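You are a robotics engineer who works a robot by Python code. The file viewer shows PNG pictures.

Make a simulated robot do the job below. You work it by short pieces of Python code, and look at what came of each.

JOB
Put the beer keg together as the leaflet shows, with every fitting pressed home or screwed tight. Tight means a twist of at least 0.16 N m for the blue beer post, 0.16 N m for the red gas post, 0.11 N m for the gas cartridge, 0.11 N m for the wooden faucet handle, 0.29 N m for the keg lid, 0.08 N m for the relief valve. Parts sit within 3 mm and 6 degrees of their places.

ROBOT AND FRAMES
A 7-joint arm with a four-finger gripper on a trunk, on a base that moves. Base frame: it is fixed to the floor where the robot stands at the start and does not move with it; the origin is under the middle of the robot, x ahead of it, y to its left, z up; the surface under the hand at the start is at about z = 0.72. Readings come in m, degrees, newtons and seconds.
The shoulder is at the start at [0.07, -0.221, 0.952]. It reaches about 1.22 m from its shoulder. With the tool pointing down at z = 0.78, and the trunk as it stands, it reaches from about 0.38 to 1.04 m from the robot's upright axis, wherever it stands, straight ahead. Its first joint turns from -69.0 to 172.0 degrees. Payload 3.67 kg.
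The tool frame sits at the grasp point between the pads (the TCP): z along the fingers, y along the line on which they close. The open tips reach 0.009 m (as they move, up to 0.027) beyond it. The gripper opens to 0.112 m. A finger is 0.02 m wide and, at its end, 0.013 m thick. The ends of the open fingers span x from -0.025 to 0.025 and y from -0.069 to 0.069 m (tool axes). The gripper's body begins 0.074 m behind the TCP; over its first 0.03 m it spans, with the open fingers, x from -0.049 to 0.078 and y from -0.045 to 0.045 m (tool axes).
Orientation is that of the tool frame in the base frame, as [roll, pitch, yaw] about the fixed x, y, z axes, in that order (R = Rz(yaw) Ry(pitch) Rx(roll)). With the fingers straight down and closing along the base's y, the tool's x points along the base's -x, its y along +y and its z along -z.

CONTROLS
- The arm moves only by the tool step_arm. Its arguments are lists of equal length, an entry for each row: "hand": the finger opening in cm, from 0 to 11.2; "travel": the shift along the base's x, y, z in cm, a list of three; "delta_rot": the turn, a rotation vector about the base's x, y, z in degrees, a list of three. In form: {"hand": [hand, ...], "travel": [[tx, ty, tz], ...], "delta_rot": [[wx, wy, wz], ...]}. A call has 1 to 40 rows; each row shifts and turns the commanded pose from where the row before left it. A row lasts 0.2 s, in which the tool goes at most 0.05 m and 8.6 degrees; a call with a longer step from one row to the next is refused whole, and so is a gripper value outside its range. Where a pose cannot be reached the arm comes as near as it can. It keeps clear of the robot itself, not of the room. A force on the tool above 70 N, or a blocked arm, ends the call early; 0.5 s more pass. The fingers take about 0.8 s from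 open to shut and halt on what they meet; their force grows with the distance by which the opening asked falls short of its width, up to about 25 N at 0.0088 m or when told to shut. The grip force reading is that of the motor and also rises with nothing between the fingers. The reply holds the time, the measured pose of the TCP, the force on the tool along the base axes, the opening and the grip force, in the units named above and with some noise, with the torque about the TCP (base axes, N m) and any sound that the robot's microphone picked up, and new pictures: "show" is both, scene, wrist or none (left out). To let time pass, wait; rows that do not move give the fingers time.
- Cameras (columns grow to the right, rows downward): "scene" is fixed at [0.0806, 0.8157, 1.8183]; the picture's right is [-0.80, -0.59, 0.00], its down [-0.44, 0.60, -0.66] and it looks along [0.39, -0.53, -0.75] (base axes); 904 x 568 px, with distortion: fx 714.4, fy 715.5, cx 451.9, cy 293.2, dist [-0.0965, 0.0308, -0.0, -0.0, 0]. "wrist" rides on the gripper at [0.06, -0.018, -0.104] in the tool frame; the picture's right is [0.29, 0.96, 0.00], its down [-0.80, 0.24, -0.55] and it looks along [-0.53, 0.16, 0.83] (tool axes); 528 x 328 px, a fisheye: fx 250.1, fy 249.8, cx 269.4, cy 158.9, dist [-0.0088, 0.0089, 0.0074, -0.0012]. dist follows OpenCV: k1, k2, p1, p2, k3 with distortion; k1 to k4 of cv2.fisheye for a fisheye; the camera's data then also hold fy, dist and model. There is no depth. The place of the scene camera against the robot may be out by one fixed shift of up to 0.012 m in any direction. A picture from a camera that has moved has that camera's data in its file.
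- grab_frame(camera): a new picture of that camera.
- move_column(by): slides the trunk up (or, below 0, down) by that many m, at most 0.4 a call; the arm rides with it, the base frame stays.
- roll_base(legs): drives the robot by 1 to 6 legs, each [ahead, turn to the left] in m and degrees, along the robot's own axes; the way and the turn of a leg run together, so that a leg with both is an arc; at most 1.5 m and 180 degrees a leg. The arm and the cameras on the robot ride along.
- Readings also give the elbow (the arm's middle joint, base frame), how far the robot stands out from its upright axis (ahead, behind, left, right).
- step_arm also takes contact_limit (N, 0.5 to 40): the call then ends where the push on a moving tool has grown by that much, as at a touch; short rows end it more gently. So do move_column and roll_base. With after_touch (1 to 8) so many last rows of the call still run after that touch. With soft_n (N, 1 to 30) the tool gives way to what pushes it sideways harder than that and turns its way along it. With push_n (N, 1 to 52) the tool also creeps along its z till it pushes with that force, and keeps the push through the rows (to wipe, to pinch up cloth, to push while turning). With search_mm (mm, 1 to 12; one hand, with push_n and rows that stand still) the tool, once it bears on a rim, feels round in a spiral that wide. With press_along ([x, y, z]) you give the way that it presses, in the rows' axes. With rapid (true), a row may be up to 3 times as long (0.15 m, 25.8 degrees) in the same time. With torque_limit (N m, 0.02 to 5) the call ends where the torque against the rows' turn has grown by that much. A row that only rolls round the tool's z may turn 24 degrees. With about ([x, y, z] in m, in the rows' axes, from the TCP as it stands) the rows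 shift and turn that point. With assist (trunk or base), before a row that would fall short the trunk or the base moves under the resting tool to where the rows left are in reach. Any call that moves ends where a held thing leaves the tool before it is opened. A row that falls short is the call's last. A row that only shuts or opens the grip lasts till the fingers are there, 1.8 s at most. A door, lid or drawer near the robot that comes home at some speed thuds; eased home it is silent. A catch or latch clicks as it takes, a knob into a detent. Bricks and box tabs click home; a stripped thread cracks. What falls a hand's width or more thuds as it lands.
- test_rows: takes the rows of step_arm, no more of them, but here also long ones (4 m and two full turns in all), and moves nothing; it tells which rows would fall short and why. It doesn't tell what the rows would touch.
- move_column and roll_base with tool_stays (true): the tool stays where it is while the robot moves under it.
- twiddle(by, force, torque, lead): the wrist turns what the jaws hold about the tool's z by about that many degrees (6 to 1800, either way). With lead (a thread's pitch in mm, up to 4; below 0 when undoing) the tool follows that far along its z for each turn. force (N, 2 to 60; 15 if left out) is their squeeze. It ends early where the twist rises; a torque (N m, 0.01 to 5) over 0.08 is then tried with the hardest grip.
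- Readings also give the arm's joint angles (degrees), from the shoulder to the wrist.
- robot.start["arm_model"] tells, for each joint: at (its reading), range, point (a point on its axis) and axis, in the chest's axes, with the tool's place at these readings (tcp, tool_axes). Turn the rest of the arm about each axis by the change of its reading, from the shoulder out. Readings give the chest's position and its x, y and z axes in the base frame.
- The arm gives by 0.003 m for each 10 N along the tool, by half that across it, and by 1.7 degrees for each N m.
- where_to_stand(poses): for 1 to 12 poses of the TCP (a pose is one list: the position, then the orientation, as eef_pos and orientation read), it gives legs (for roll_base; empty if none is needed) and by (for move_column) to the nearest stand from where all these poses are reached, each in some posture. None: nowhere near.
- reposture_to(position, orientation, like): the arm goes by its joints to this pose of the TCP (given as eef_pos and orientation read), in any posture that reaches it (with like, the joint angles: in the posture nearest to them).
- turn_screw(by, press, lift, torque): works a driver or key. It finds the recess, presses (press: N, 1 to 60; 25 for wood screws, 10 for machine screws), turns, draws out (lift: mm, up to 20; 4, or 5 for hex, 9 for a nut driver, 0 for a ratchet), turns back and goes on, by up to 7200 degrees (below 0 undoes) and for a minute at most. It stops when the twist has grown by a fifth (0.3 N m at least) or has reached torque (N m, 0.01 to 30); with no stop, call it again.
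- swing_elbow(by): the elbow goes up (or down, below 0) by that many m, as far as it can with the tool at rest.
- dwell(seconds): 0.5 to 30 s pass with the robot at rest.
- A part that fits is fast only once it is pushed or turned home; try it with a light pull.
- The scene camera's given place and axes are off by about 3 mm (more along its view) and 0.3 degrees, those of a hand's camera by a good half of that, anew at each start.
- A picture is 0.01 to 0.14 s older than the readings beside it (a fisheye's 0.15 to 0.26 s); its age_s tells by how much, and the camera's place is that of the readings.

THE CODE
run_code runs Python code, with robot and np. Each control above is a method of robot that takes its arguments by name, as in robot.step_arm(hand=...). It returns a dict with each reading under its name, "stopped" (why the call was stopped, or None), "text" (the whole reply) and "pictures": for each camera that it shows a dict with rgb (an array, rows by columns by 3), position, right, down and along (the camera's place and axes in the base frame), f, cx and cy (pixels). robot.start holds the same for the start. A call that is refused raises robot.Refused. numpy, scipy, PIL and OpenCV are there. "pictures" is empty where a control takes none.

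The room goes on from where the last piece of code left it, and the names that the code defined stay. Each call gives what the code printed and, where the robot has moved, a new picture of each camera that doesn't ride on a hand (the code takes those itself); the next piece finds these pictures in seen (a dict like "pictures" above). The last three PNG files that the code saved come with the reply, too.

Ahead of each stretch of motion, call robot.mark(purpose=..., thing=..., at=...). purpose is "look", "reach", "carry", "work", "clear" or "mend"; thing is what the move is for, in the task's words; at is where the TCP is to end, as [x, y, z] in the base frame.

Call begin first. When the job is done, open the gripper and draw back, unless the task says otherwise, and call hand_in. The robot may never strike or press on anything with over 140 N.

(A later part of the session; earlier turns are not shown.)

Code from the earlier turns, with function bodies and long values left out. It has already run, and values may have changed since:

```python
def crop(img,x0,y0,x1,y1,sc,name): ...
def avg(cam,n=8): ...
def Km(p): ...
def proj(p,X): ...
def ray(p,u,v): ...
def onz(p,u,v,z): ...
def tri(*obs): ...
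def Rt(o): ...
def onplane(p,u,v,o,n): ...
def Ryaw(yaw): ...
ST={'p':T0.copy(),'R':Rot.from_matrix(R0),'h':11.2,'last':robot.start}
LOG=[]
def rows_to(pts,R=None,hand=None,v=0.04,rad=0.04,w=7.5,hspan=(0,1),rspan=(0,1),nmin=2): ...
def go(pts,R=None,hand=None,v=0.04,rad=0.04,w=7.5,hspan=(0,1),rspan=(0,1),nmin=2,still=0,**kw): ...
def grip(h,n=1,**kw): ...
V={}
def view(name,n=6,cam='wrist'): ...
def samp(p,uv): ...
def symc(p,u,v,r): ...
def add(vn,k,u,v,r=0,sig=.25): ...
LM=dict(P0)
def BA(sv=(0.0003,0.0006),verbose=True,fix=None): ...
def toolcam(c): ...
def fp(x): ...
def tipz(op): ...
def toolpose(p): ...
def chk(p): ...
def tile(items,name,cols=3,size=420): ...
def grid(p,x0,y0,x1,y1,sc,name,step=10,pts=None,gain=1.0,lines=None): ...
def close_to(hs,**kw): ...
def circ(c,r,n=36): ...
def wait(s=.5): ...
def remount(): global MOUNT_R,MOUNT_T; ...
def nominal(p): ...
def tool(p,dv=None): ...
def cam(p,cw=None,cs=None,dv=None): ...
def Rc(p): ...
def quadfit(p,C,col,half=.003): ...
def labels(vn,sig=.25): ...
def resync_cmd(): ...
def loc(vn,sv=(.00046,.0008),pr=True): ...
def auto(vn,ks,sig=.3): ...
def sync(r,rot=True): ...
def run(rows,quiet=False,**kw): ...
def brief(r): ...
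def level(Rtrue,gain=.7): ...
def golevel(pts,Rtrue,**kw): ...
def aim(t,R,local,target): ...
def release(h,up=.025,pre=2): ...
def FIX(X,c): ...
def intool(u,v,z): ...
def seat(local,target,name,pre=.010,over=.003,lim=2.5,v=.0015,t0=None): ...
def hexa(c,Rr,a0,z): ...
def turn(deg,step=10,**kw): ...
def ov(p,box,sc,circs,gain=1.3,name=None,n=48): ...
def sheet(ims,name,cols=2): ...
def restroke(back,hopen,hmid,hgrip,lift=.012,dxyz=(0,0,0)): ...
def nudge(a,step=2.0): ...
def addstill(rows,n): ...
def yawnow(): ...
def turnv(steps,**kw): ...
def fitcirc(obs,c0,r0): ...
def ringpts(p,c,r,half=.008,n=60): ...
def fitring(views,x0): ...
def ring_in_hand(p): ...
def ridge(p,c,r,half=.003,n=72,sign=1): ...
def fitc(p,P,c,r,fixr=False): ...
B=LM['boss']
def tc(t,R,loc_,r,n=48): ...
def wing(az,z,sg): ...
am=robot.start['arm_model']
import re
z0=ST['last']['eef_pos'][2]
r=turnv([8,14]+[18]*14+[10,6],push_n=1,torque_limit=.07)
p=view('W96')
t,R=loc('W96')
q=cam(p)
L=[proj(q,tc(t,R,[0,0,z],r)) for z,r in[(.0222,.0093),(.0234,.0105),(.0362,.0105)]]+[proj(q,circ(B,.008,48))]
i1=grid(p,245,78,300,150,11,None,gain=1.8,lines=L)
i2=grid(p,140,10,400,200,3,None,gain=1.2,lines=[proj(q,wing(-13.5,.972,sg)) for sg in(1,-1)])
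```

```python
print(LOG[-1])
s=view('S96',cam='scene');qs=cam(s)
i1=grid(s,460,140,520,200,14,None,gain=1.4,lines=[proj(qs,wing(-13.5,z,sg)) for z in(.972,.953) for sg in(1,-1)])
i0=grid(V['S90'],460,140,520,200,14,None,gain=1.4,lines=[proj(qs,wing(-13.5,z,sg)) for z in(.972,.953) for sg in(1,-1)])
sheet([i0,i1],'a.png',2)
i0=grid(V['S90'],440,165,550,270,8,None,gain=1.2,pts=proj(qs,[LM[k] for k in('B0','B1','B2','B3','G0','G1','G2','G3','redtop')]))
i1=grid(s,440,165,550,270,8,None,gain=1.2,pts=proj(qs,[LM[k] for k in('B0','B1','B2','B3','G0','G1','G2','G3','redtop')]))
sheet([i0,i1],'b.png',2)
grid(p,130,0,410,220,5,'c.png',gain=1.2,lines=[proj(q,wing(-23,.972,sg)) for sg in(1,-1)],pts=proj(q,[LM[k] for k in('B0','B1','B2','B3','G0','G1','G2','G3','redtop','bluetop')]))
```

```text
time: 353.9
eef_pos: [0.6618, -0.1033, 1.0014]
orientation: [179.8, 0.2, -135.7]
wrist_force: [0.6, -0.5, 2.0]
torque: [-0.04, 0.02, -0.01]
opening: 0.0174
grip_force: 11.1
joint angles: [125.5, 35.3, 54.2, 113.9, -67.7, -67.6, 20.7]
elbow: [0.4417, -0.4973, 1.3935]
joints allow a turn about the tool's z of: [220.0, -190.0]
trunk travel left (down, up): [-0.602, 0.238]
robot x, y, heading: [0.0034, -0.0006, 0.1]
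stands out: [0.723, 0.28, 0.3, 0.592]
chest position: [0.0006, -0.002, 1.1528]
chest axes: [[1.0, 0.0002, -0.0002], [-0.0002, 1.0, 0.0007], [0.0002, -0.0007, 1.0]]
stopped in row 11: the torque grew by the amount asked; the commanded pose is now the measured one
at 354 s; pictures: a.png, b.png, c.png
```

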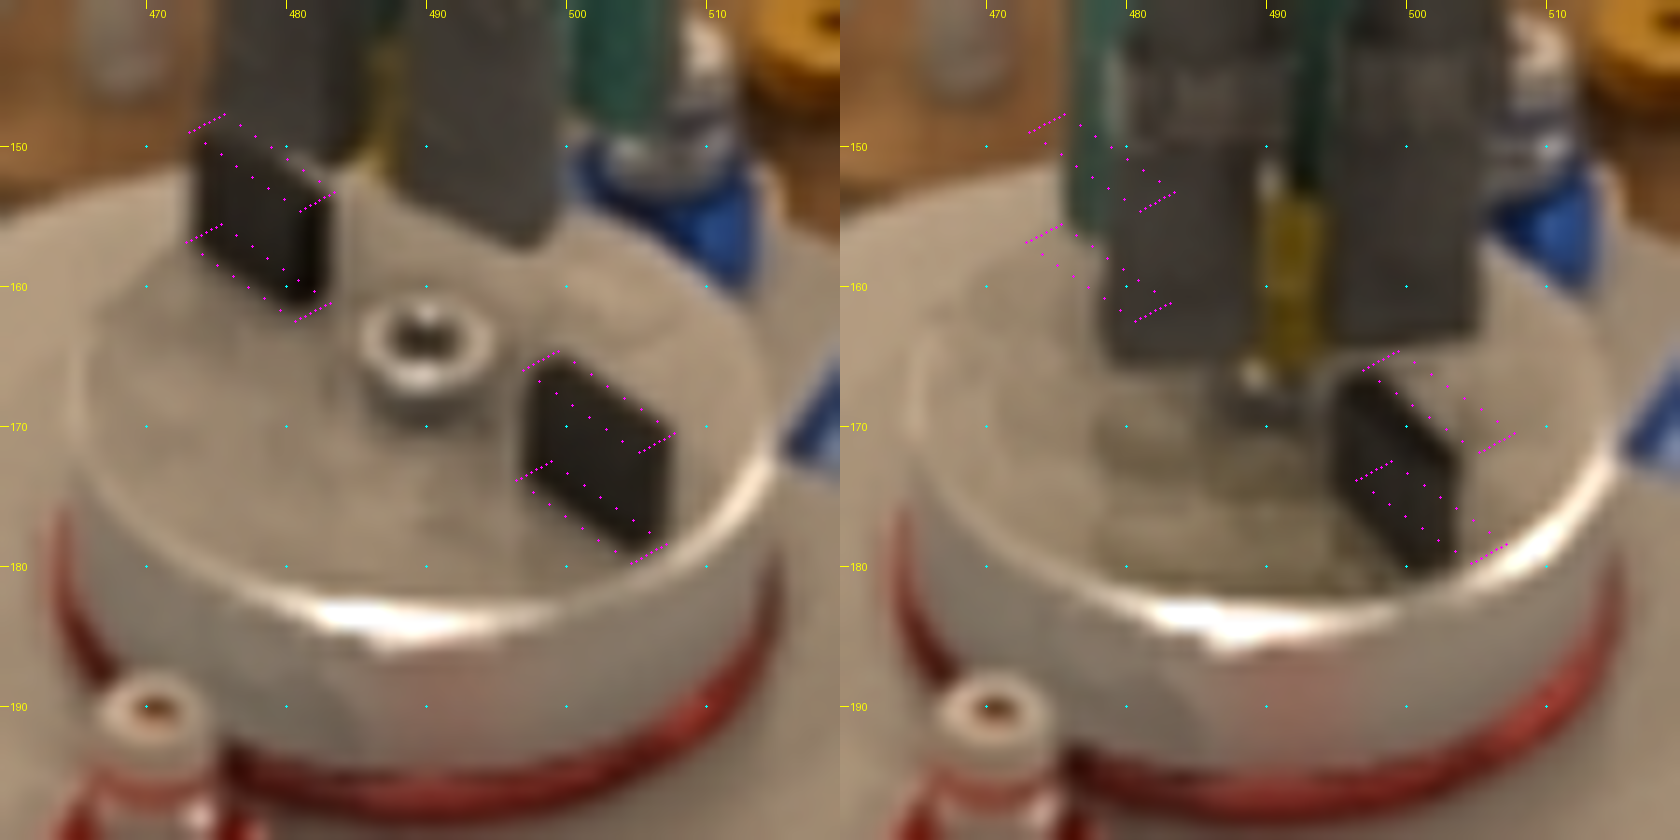

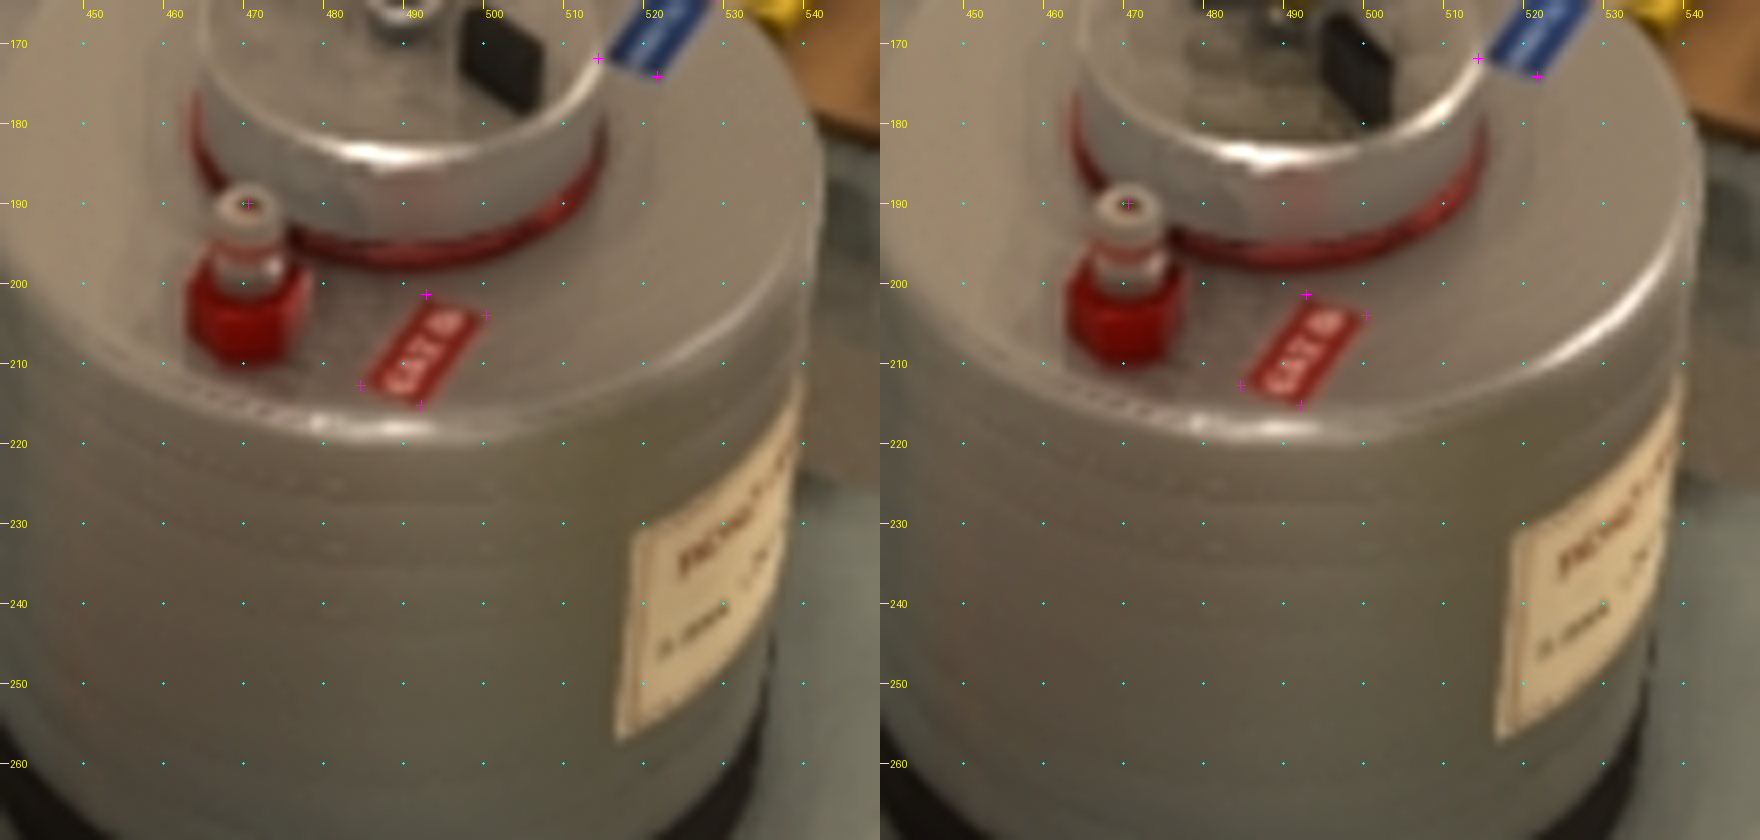

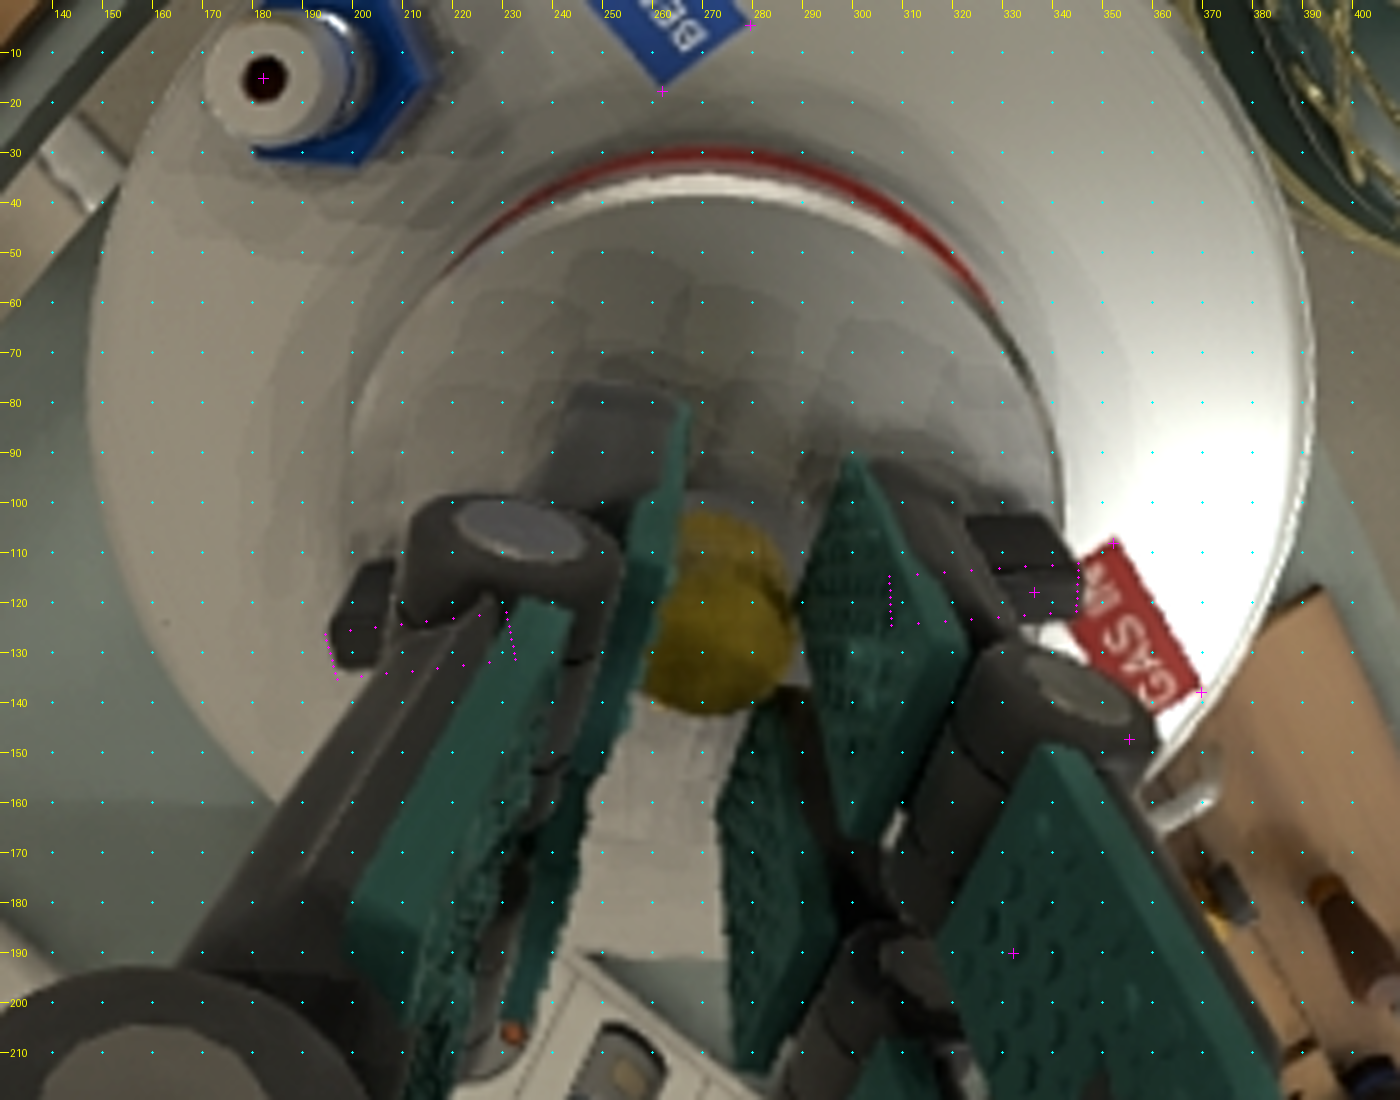

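```python
robot.mark(purpose='mend',thing='relief valve',at=[float(B[0]),float(B[1]),1.004])
RVT=17+161
H=[1.8,1.9,2.3,2.7]+[2.7]*6+[2.7,2.7,2.7,1.3]
T=[[0,0,.15],[0,0,.2],[0,0,.2],[0,0,.1]]+[[0,0,0]]*6+[[0,0,-.2],[0,0,-.17],[0,0,0],[0,0,0]]
D=[0,0,0,8]+[22.5]*6+[8,0,0,0]
r=run(dict(hand=H,travel=T,delta_rot=[[0,0,a] for a in D]))
p=view('W97');auto('W97',{'redtop':.007,'bluetop':.007});t,R=loc('W97');q=cam(p)
print('boss in tool',R.T@(B-t)*1e3)
L=[proj(q,tc(t,R,[0,0,z],r)) for z,r in[(.0247,.0093),(.0259,.0105),(.0387,.0105)]]+[proj(q,circ(B,.008,48))]
i1=grid(p,245,78,300,150,11,None,gain=1.8,lines=L)
i2=grid(p,140,10,400,200,3,None,gain=1.2,lines=[proj(q,wing(-24.5,.973,sg)) for sg in(1,-1)])
sheet([i1,i2],'a.png',2)
```

```text
t 357.1 pos [0.6624, -0.1038, 1.0037] ori [179.8, 0.3, 16.0] F [-0.7, 1.6, 1.4] T [0.01, 0.05, 0.02] open 0.0174 grip 9.7 
  | mean force: [0.17, 0.72, 0.02]
  | joints allow a turn about the tool's z of: [360.0, -40.0]
  cmd [ 0.6631 -0.1036  1.0042] err mm [-0.7 -0.2 -0.5] J [113.7, 40.2, 69.5, 113.7, -75.1, -79.0, -127.2]
loc W97 2 dv [ 0.03 -0.2   0.57] rms px 0.21
  true [ 0.6632 -0.1042  1.0049] [179.83   0.22  15.93] minus cmd mm [ 0.1 -0.7  0.7]
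boss in tool [ 0.1017 -0.1811 42.8351]
at 357 s; pictures: scene, a.png
```

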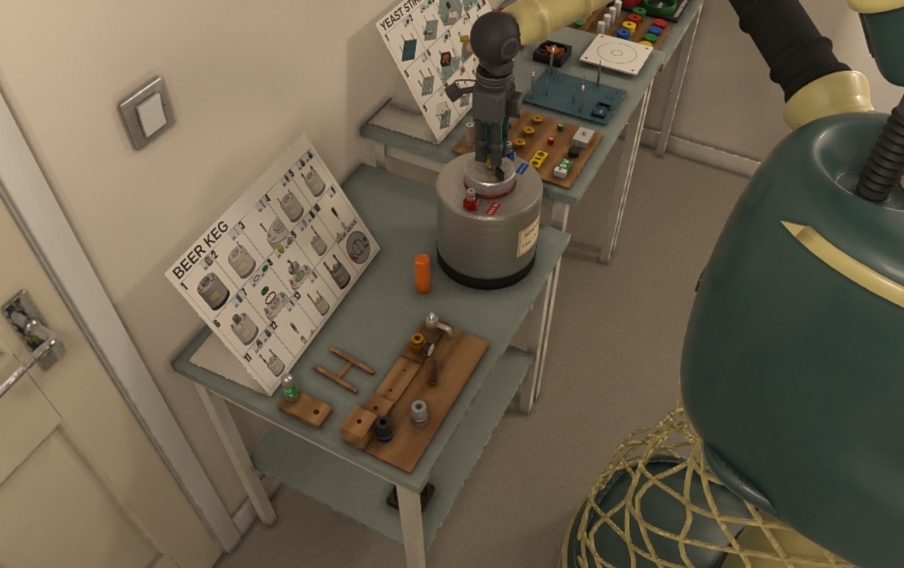

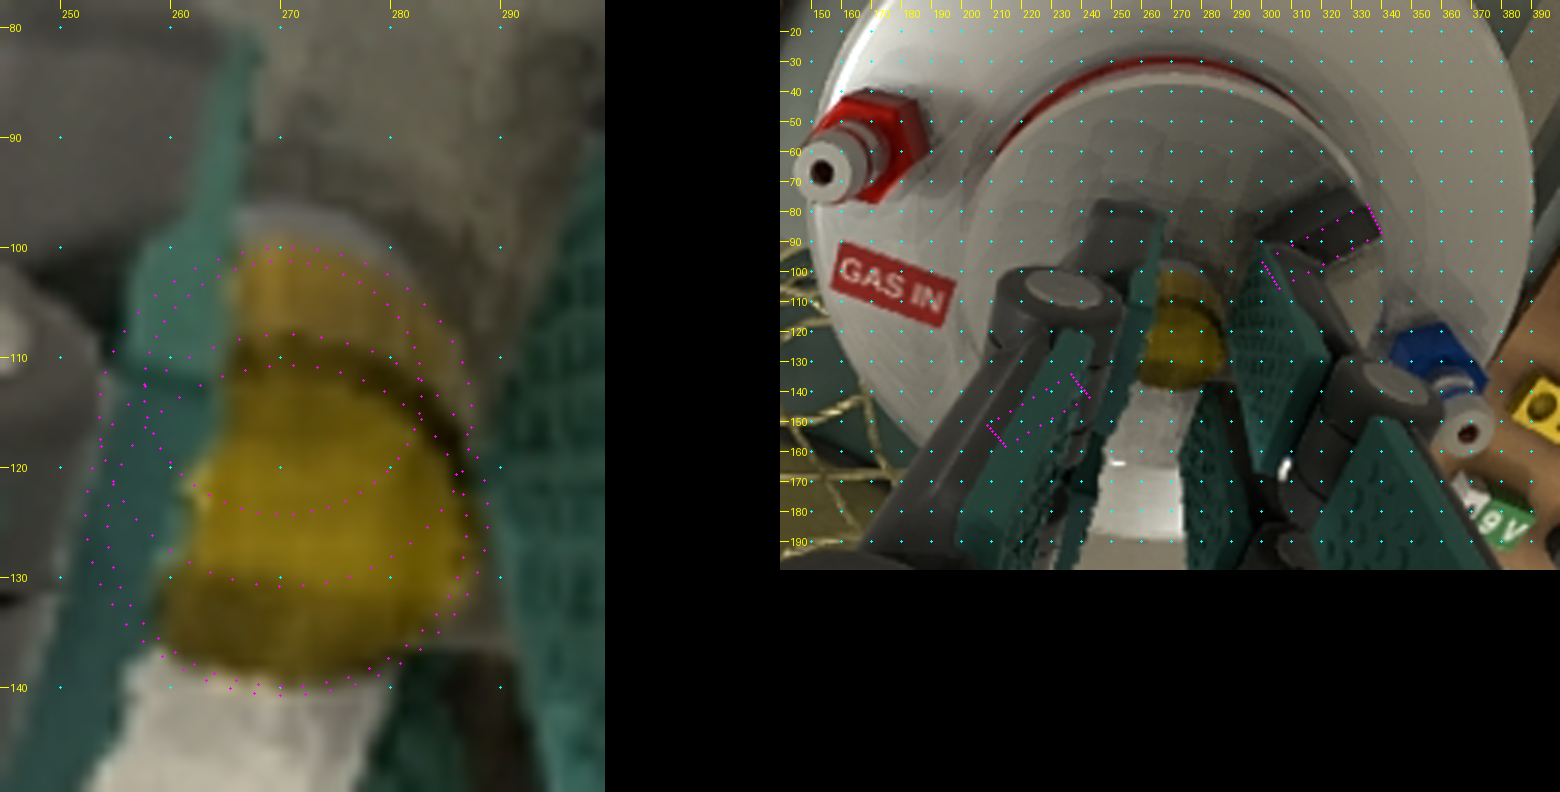

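```python
robot.mark(purpose='work',thing='relief valve',at=[float(B[0]),float(B[1]),1.003])
def chk(name,zt,waz=-24.5):
    global t,R,p,q
    p=view(name);auto(name,{'redtop':.007,'bluetop':.007});t,R=loc(name);q=cam(p)
    print('boss in tool',R.T@(B-t)*1e3)
    L=[proj(q,tc(t,R,[0,0,z],r)) for z,r in[(zt,.0093),(zt+.0012,.0105),(zt+.014,.0105)]]
    i1=grid(p,245,78,300,150,11,None,gain=1.8,lines=L)
    i2=grid(p,140,10,400,200,3,None,gain=1.2,lines=[proj(q,wing(waz,.973,sg)) for sg in(1,-1)])
    sheet([i1,i2],'a.png',2)
z0=ST['last']['eef_pos'][2];y0=yawnow()
r=turnv([7]+[14]*19+[9,5],push_n=1,torque_limit=.06)
RVT+=(y0-yawnow())%360
print('dz',r['eef_pos'][2]-z0,'total',RVT)
chk('W98',.025)
```

```text
t 362.0 pos [0.6633, -0.1048, 1.0071] ori [180.0, -0.1, 88.6] F [1.2, 0.0, 0.8] T [0.02, -0.03, -0.03] open 0.0148 grip 3.5 
  | joints allow a turn about the tool's z of: [80.0, -330.0]
  cmd [ 0.6631 -0.1036  1.0071] err mm [ 0.2 -1.2  0. ] J [147.9, 7.3, 19.7, 113.9, -25.9, -40.0, 125.1]
dz 0.0034000000000000696 total 465.0
loc W98 1 dv [ 0.49  0.29 -0.18] rms px 0.18
  true [ 0.6642 -0.104   1.0065] [179.92  -0.11  88.59] minus cmd mm [ 1.  -0.4 -0.6]
boss in tool [-0.3343 -1.1072 44.3661]
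at 362 s; pictures: scene, a.png
```

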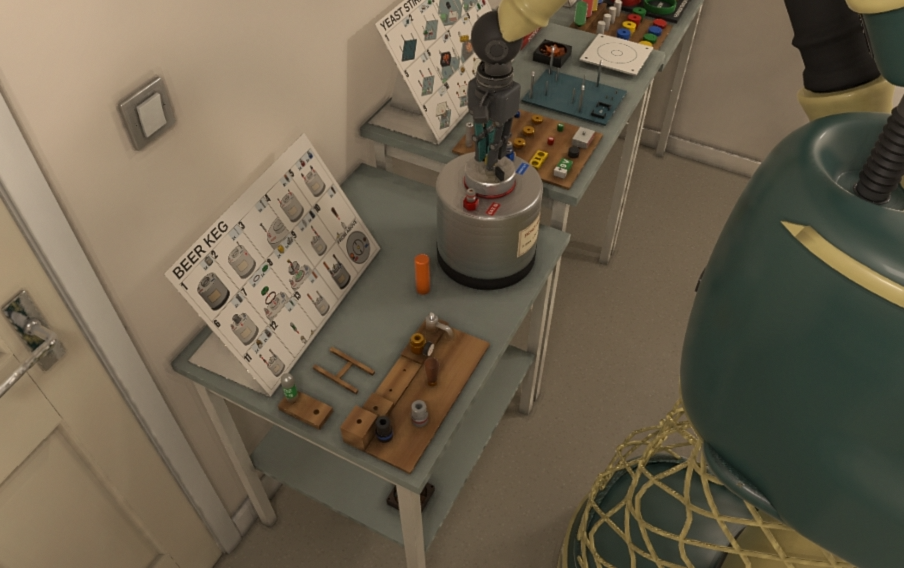

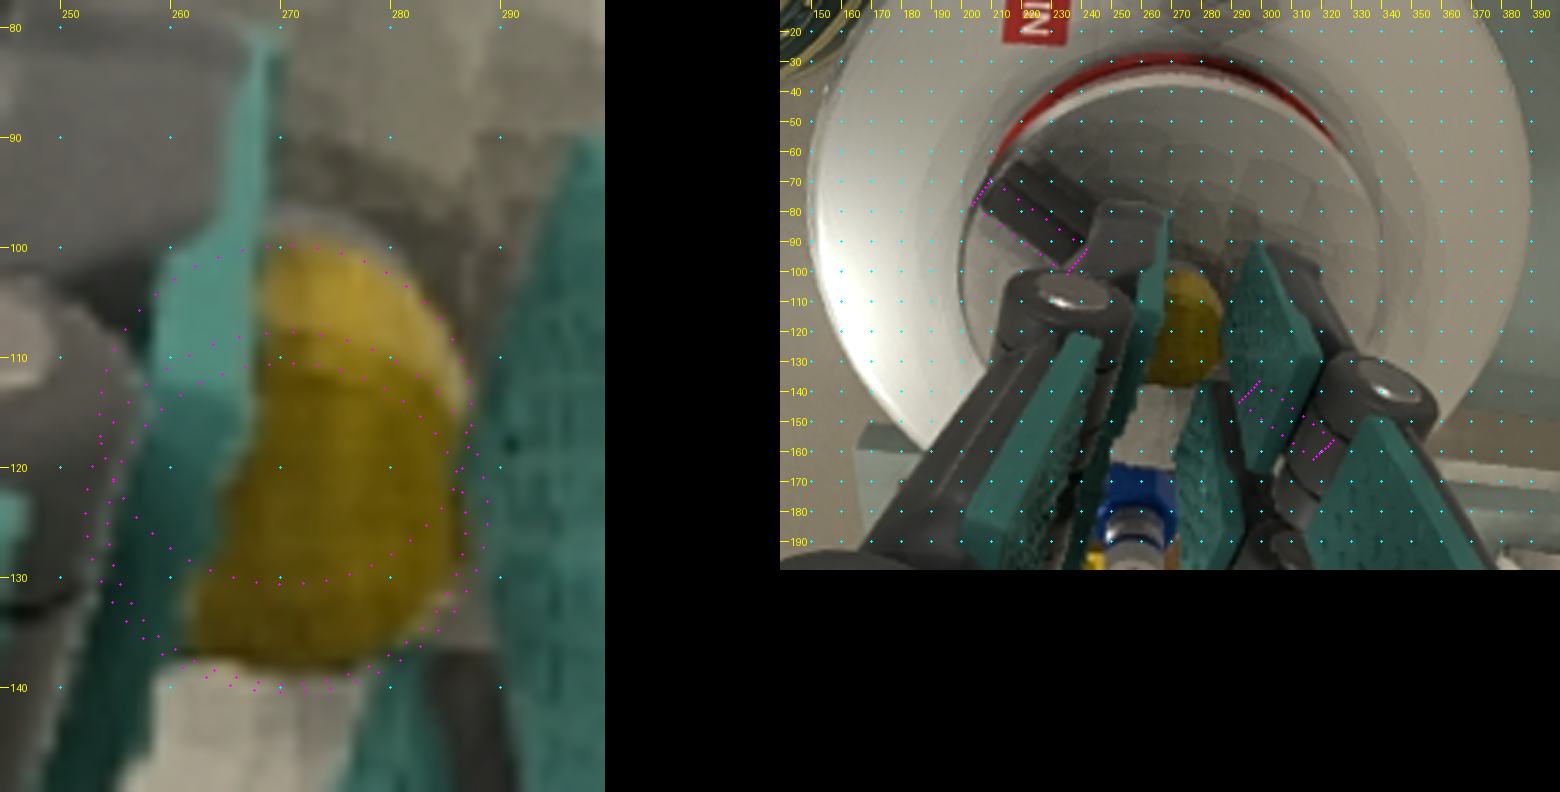

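```python
ims=[]
for n in('W92','W93','W94','W95','W96','W97','W98'):
    ims.append(grid(V[n],262,90,282,148,13,None,gain=1.8,step=5))
sheet(ims,'a.png',7)
for n in('W92','W93','W94','W95','W96','W97','W98'):
    a=V[n]['rgb'][:,270:273].astype(float).mean(1)
    yl=(a[:,0]+a[:,1])/2-a[:,2]
    def cross(sig,lo,hi):
        s_=sig[lo:hi+1];m=(s_[:2].mean()+s_[-2:].mean())/2
        for i in range(len(s_)-1):
            if (s_[i]-m)*(s_[i+1]-m)<=0: return lo+i+(m-s_[i])/(s_[i+1]-s_[i])
    sat=yl/(a.sum(1)+1)
    print(n,'knob bottom',round(cross(sat,96,106),2),'back',round(cross(sat,135,147),2),'lum',np.round(a.sum(1)[92:102]/3).astype(int),nominal(V[n])[0],V[n]['eef'])
```

```text
W92 knob bottom 102.29 back 142.79 lum [37 37 38 36 37 39 50 55 56 52] [ 0.6622 -0.1046  0.9999] [ 0.6612 -0.1055  0.9999]
W93 knob bottom 102.28 back 142.82 lum [37 36 36 35 35 39 48 53 54 50] [ 0.6621 -0.1042  1.0001] [ 0.6614 -0.1055  0.9999]
W94 knob bottom 102.56 back 142.98 lum [35 35 35 34 32 33 43 48 48 47] [ 0.6626 -0.1045  1.0004] [ 0.6614 -0.1053  0.9998]
W95 knob bottom 101.8 back 142.49 lum [33 33 34 34 32 36 49 54 54 53] [ 0.6621 -0.1038  1.0021] [ 0.6616 -0.1032  1.0018]
W96 knob bottom 102.06 back 142.36 lum [43 43 43 44 43 42 51 55 56 56] [ 0.662  -0.1039  1.0016] [ 0.6618 -0.1033  1.0014]
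W97 knob bottom 99.64 back 139.54 lum [38 38 37 38 46 54 55 54 53 50] [ 0.6632 -0.104   1.0044] [ 0.6624 -0.1038  1.0037]
W98 knob bottom 99.65 back 138.45 lum [42 44 42 41 49 57 60 56 51 48] [ 0.6637 -0.1043  1.0066] [ 0.6633 -0.1048  1.0071]
at 362 s; pictures: a.png
```

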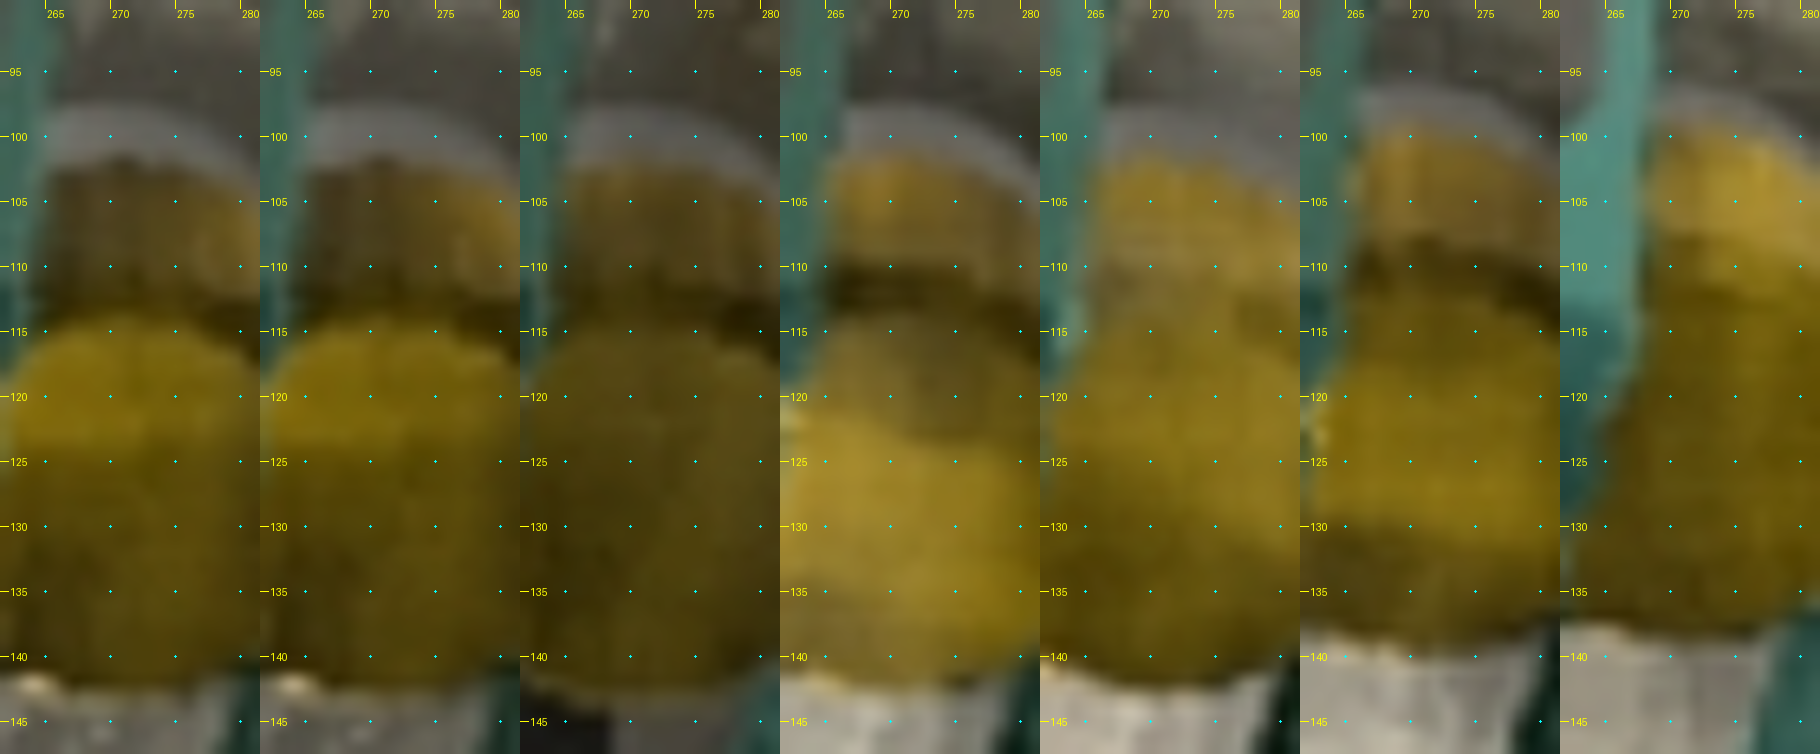

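```python
robot.mark(purpose='mend',thing='relief valve',at=[float(B[0]),float(B[1]),1.004])
RVT=178
H=[2.5]+[2.5]*12+[2.5,2.5,1.2]
T=[[0,0,0]]+[[0,0,0]]*12+[[0,0,-.27],[0,0,0],[0,0,0]]
D=[0]+[12]+[24]*11+[8,0,0]
r=run(dict(hand=H,travel=T,delta_rot=[[0,0,a] for a in D]))
def band(n):
    a=V[n]['rgb'][:,270:273].astype(float).mean(1);sat=((a[:,0]+a[:,1])/2-a[:,2])/(a.sum(1)+1)
    print(n,'knob bottom',round(cross(sat,94,106),2),'back',round(cross(sat,133,147),2),'lum',np.round(a.sum(1)[92:102]/3).astype(int))
chk('W99',.025);band('W99')
```

```text
t 366.3 pos [0.6622, -0.1049, 1.0016] ori [-180.0, 0.1, 12.6] F [0.6, 1.6, 0.6] T [0.0, -0.02, 0.0] open 0.0181 grip 14.4 
  | mean force: [-0.02, 0.48, 0.79]
  | joints allow a turn about the tool's z of: [360.0, -50.0]
  cmd [ 0.6631 -0.1036  1.0044] err mm [-0.9 -1.3 -2.8] J [119.9, 38.0, 61.3, 113.8, -71.7, -73.0, -125.5]
loc W99 2 dv [ 0.5   0.51 -0.14] rms px 0.1
  true [ 0.6636 -0.1044  1.0025] [179.99   0.13  12.63] minus cmd mm [ 0.4 -0.8 -1.9]
boss in tool [-0.288  -0.3028 40.3788]
W99 knob bottom 101.76 back 141.46 lum [36 35 36 37 35 35 48 55 55 52]
at 366 s; pictures: scene, a.png
```

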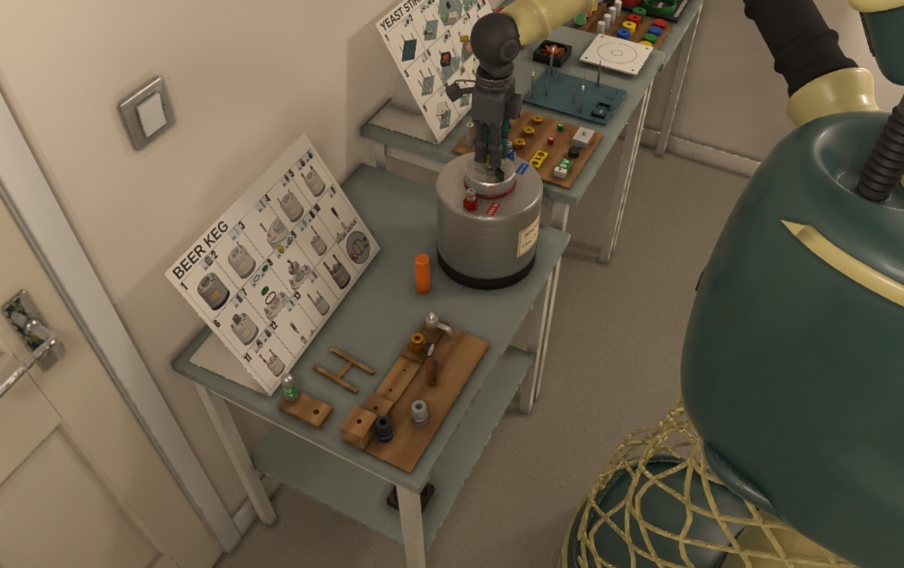

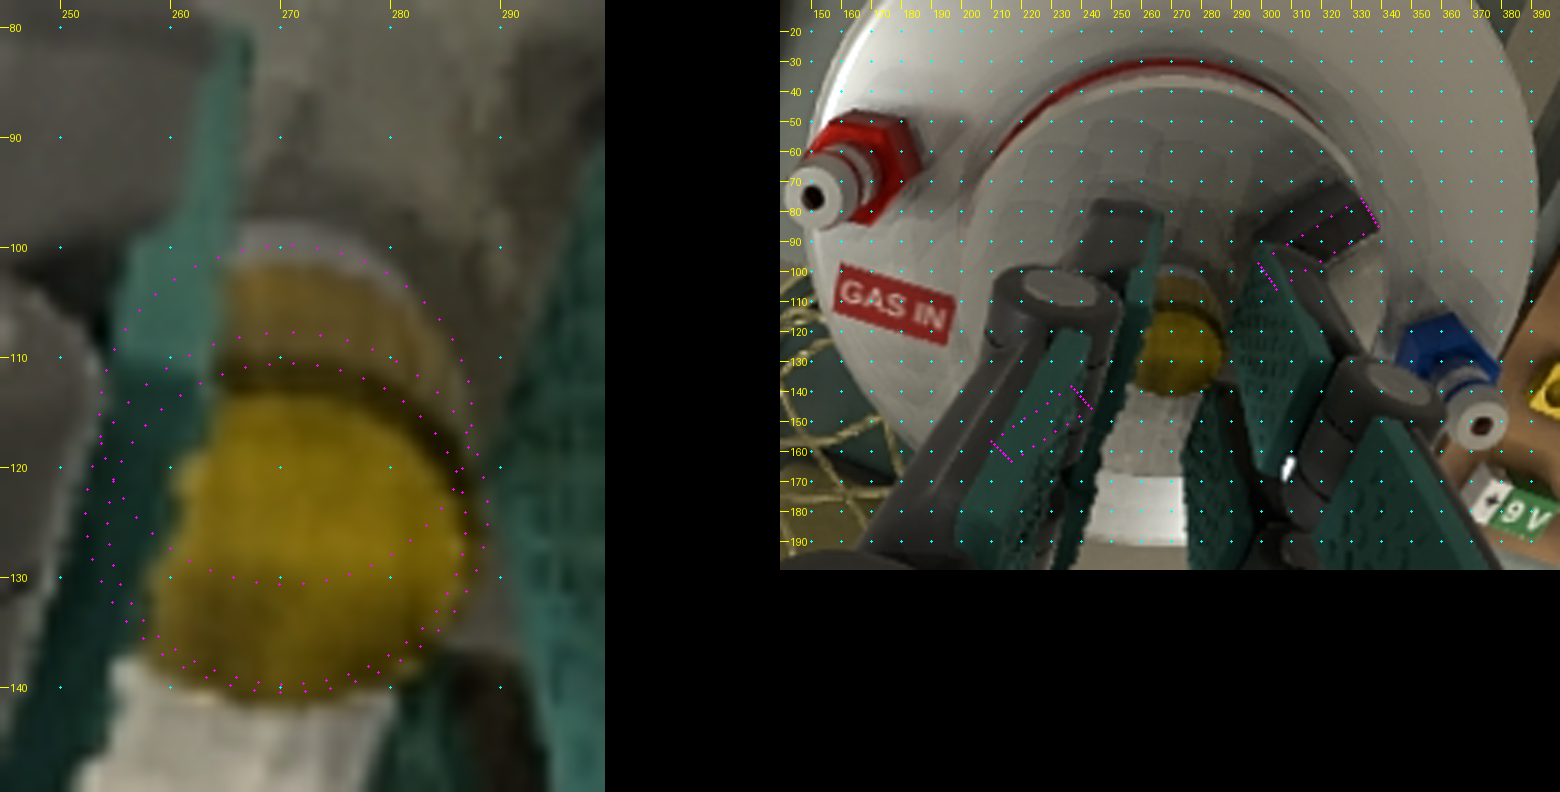

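```python
r=run(dict(hand=[2.0,2.3,2.3,2.3,1.2],travel=[[0,0,.1],[0,0,.12],[0,0,0],[0,0,0],[0,0,0]],delta_rot=[[0,0,0]]*5))
chk('W100',.025);band('W100')
```

```text
t 367.7 pos [0.6632, -0.1031, 1.0075] ori [-180.0, 0.0, 12.5] F [0.0, 0.4, 3.7] T [0.04, 0.01, -0.04] open 0.0148 grip 5.8 
  | mean force: [0.39, -0.38, 1.03]
  | joints allow a turn about the tool's z of: [360.0, -50.0]
  cmd [ 0.6631 -0.1036  1.0066] err mm [0.1 0.5 0.9] J [120.2, 38.0, 61.4, 113.8, -71.4, -73.1, -125.5]
loc W100 2 dv [ 0.27 -0.71 -0.38] rms px 0.21
  true [ 0.6635 -0.1042  1.0063] [-179.97    0.01   12.51] minus cmd mm [ 0.4 -0.6 -0.3]
boss in tool [-0.358  -0.0525 44.1511]
W100 knob bottom 99.44 back 138.46 lum [42 43 41 42 48 56 57 53 49 47]
at 368 s; pictures: scene, a.png
```

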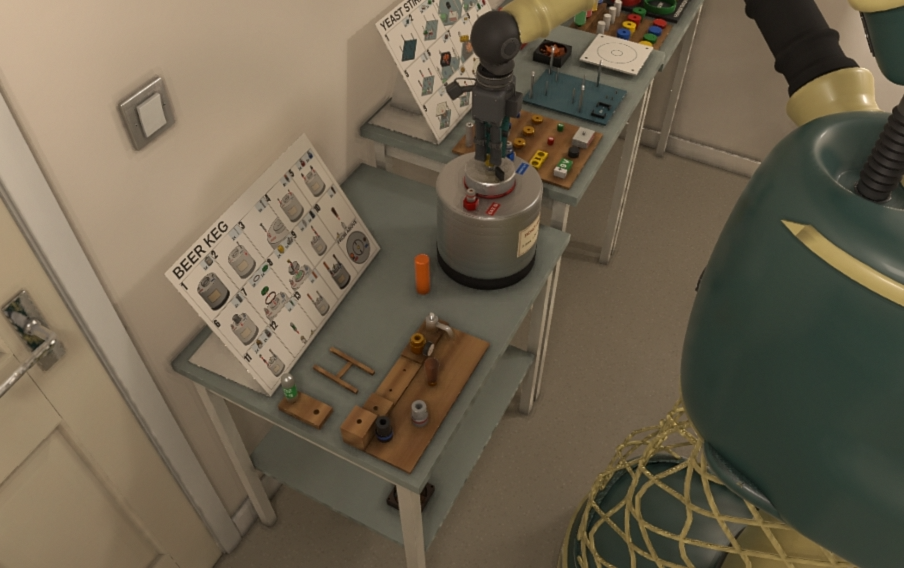

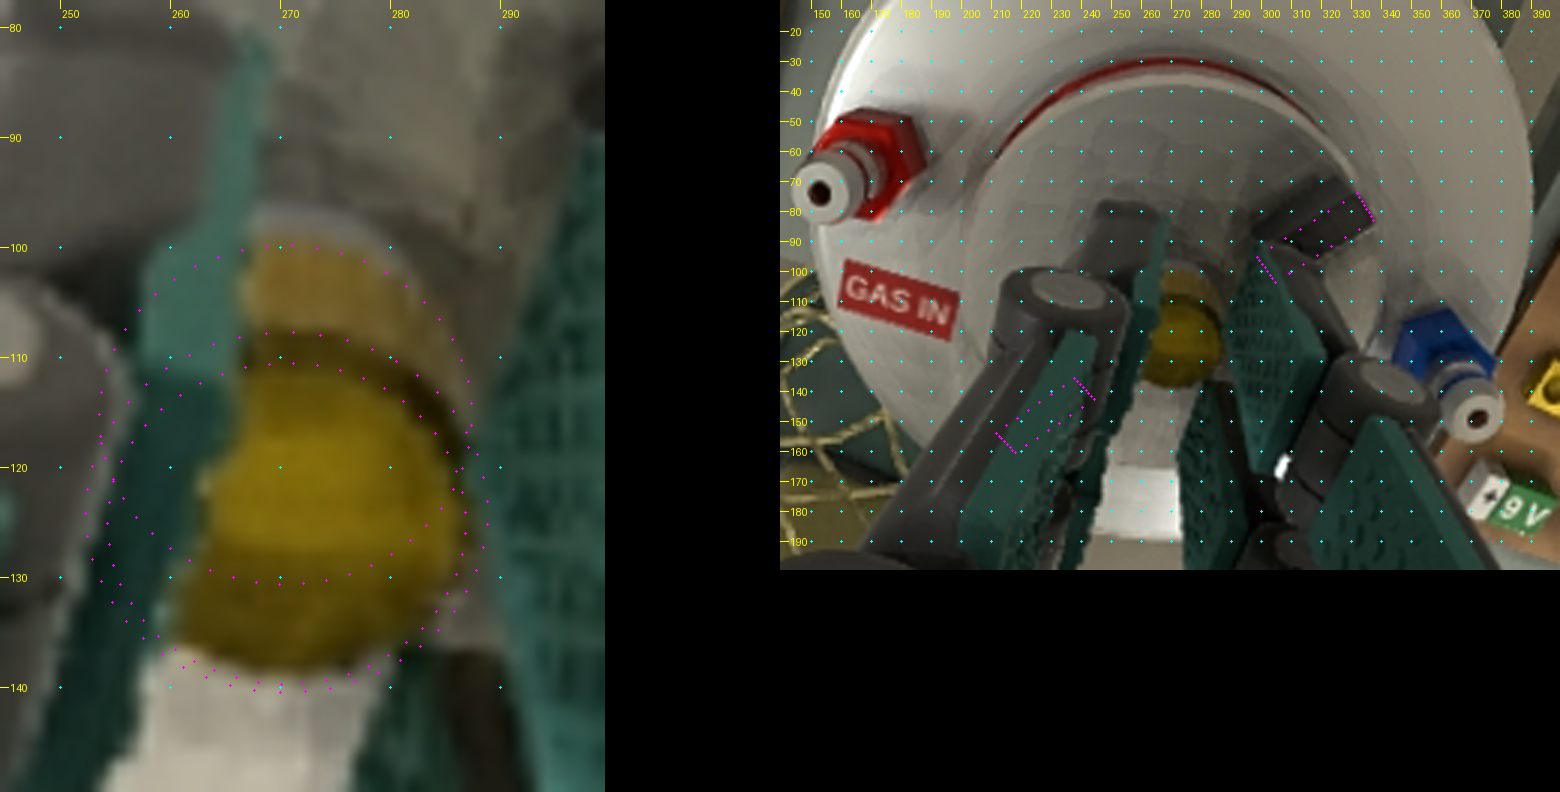

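```python
robot.mark(purpose='work',thing='relief valve',at=[float(B[0]),float(B[1]),1.004])
z0=ST['last']['eef_pos'][2];y0=yawnow()
r=turnv([0,0,7]+[16]*17+[9,5],push_n=6,torque_limit=.07)
RVT+=(y0-yawnow())%360
print('dz',r['eef_pos'][2]-z0,'total',RVT)
chk('W101',.0265);band('W101')
```

```text
t 372.6 pos [0.6628, -0.1043, 1.006] ori [179.9, 0.0, 79.7] F [-1.2, -0.6, 8.0] T [-0.02, 0.01, 0.03] open 0.0143 grip 4.2 
  | joints allow a turn about the tool's z of: [40.0, -340.0]
  cmd [ 0.6631 -0.1036  1.006 ] err mm [-0.3 -0.7  0. ] J [150.9, -4.9, 10.2, 113.8, -1.3, -36.6, 112.5]
dz -0.0015000000000000568 total 470.99999999999994
no bluetop [273.8223 203.5941] [280.0175 191.5528]
  true [ 0.6632 -0.1036  1.0053] [179.88  -0.01  79.71] minus cmd mm [ 0.  -0.  -0.7]
boss in tool [-0.5967 -0.0168 43.24  ]
W101 knob bottom 99.54 back 138.48 lum [44 45 44 43 45 57 59 63 65 61]
at 373 s; pictures: scene, a.png
```

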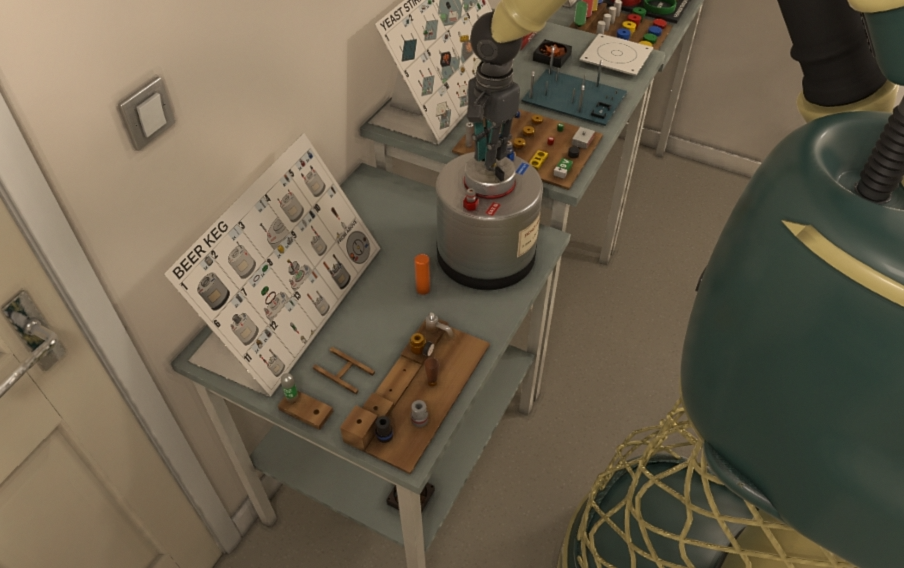

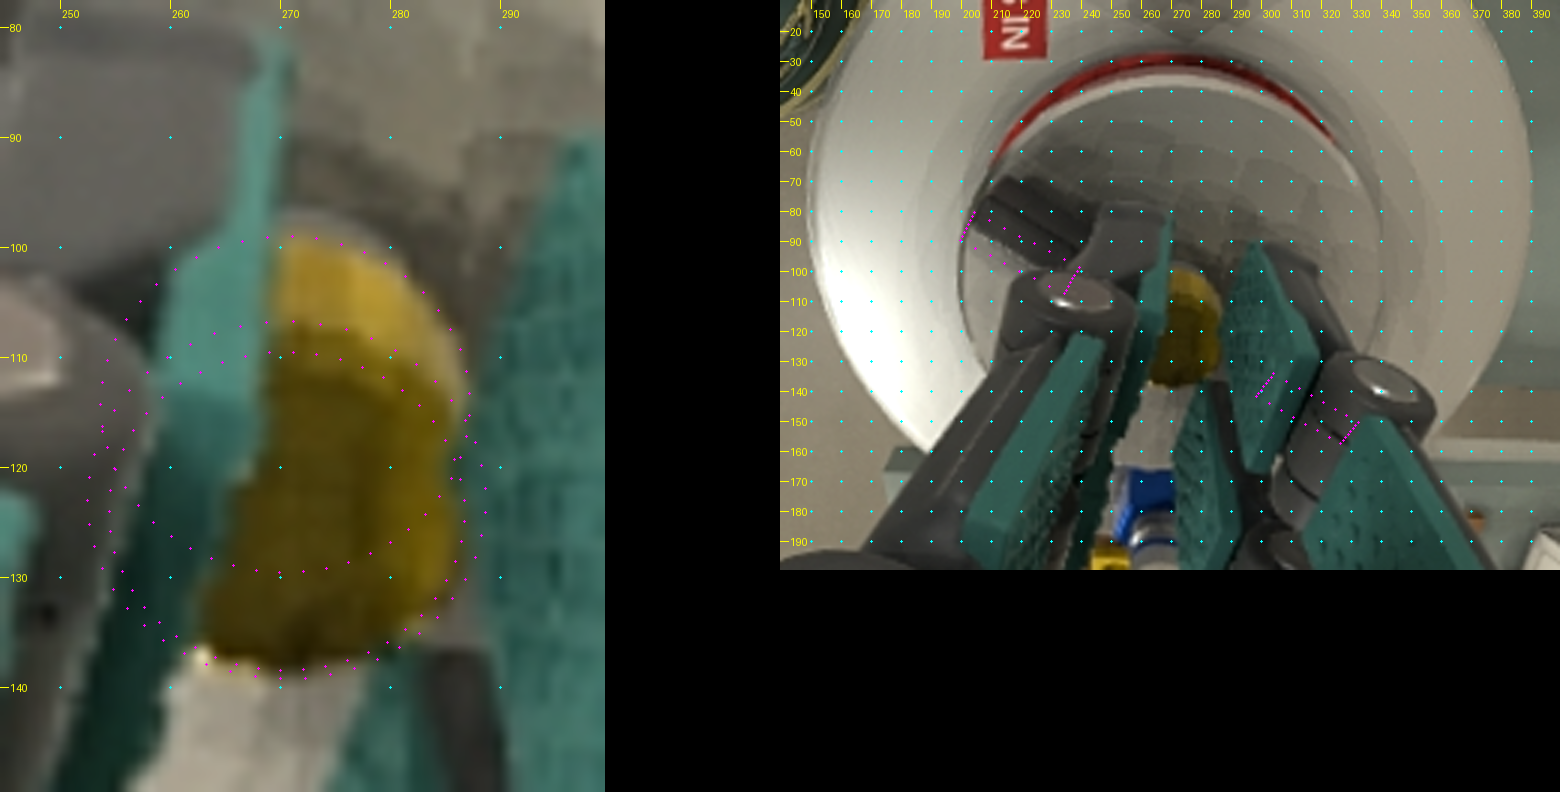

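```python
H=[1.5,2.3]+[2.3]*12+[2.3,2.3,1.2]
T=[[0,0,.25],[0,0,.15]]+[[0,0,0]]*12+[[0,0,-.25],[0,0,0],[0,0,0]]
D=[0,6]+[16]+[24]*11+[8,0,0]
r=run(dict(hand=H,travel=T,delta_rot=[[0,0,a] for a in D]))
chk('W102',.0265);band('W102')
```

```text
t 376.5 pos [0.6628, -0.1045, 1.0056] ori [180.0, -0.1, 13.9] F [-0.2, 0.8, 2.6] T [0.02, 0.06, -0.01] open 0.0152 grip 6.6 
  | mean force: [-0.02, 0.69, 1.04]
  | joints allow a turn about the tool's z of: [340.0, -40.0]
  cmd [ 0.6631 -0.1036  1.0075] err mm [-0.3 -0.9 -1.9] J [124.2, 35.9, 55.9, 113.8, -68.8, -69.1, -128.3]
loc W102 2 dv [ 0.19 -0.56 -0.36] rms px 0.19
  true [ 0.6635 -0.1042  1.0054] [179.95   0.    13.89] minus cmd mm [ 0.4 -0.7 -2.1]
boss in tool [-0.3632 -0.1658 43.2868]
W102 knob bottom 99.4 back 138.35 lum [39 40 40 39 41 50 51 47 43 42]
at 377 s; pictures: scene, a.png
```

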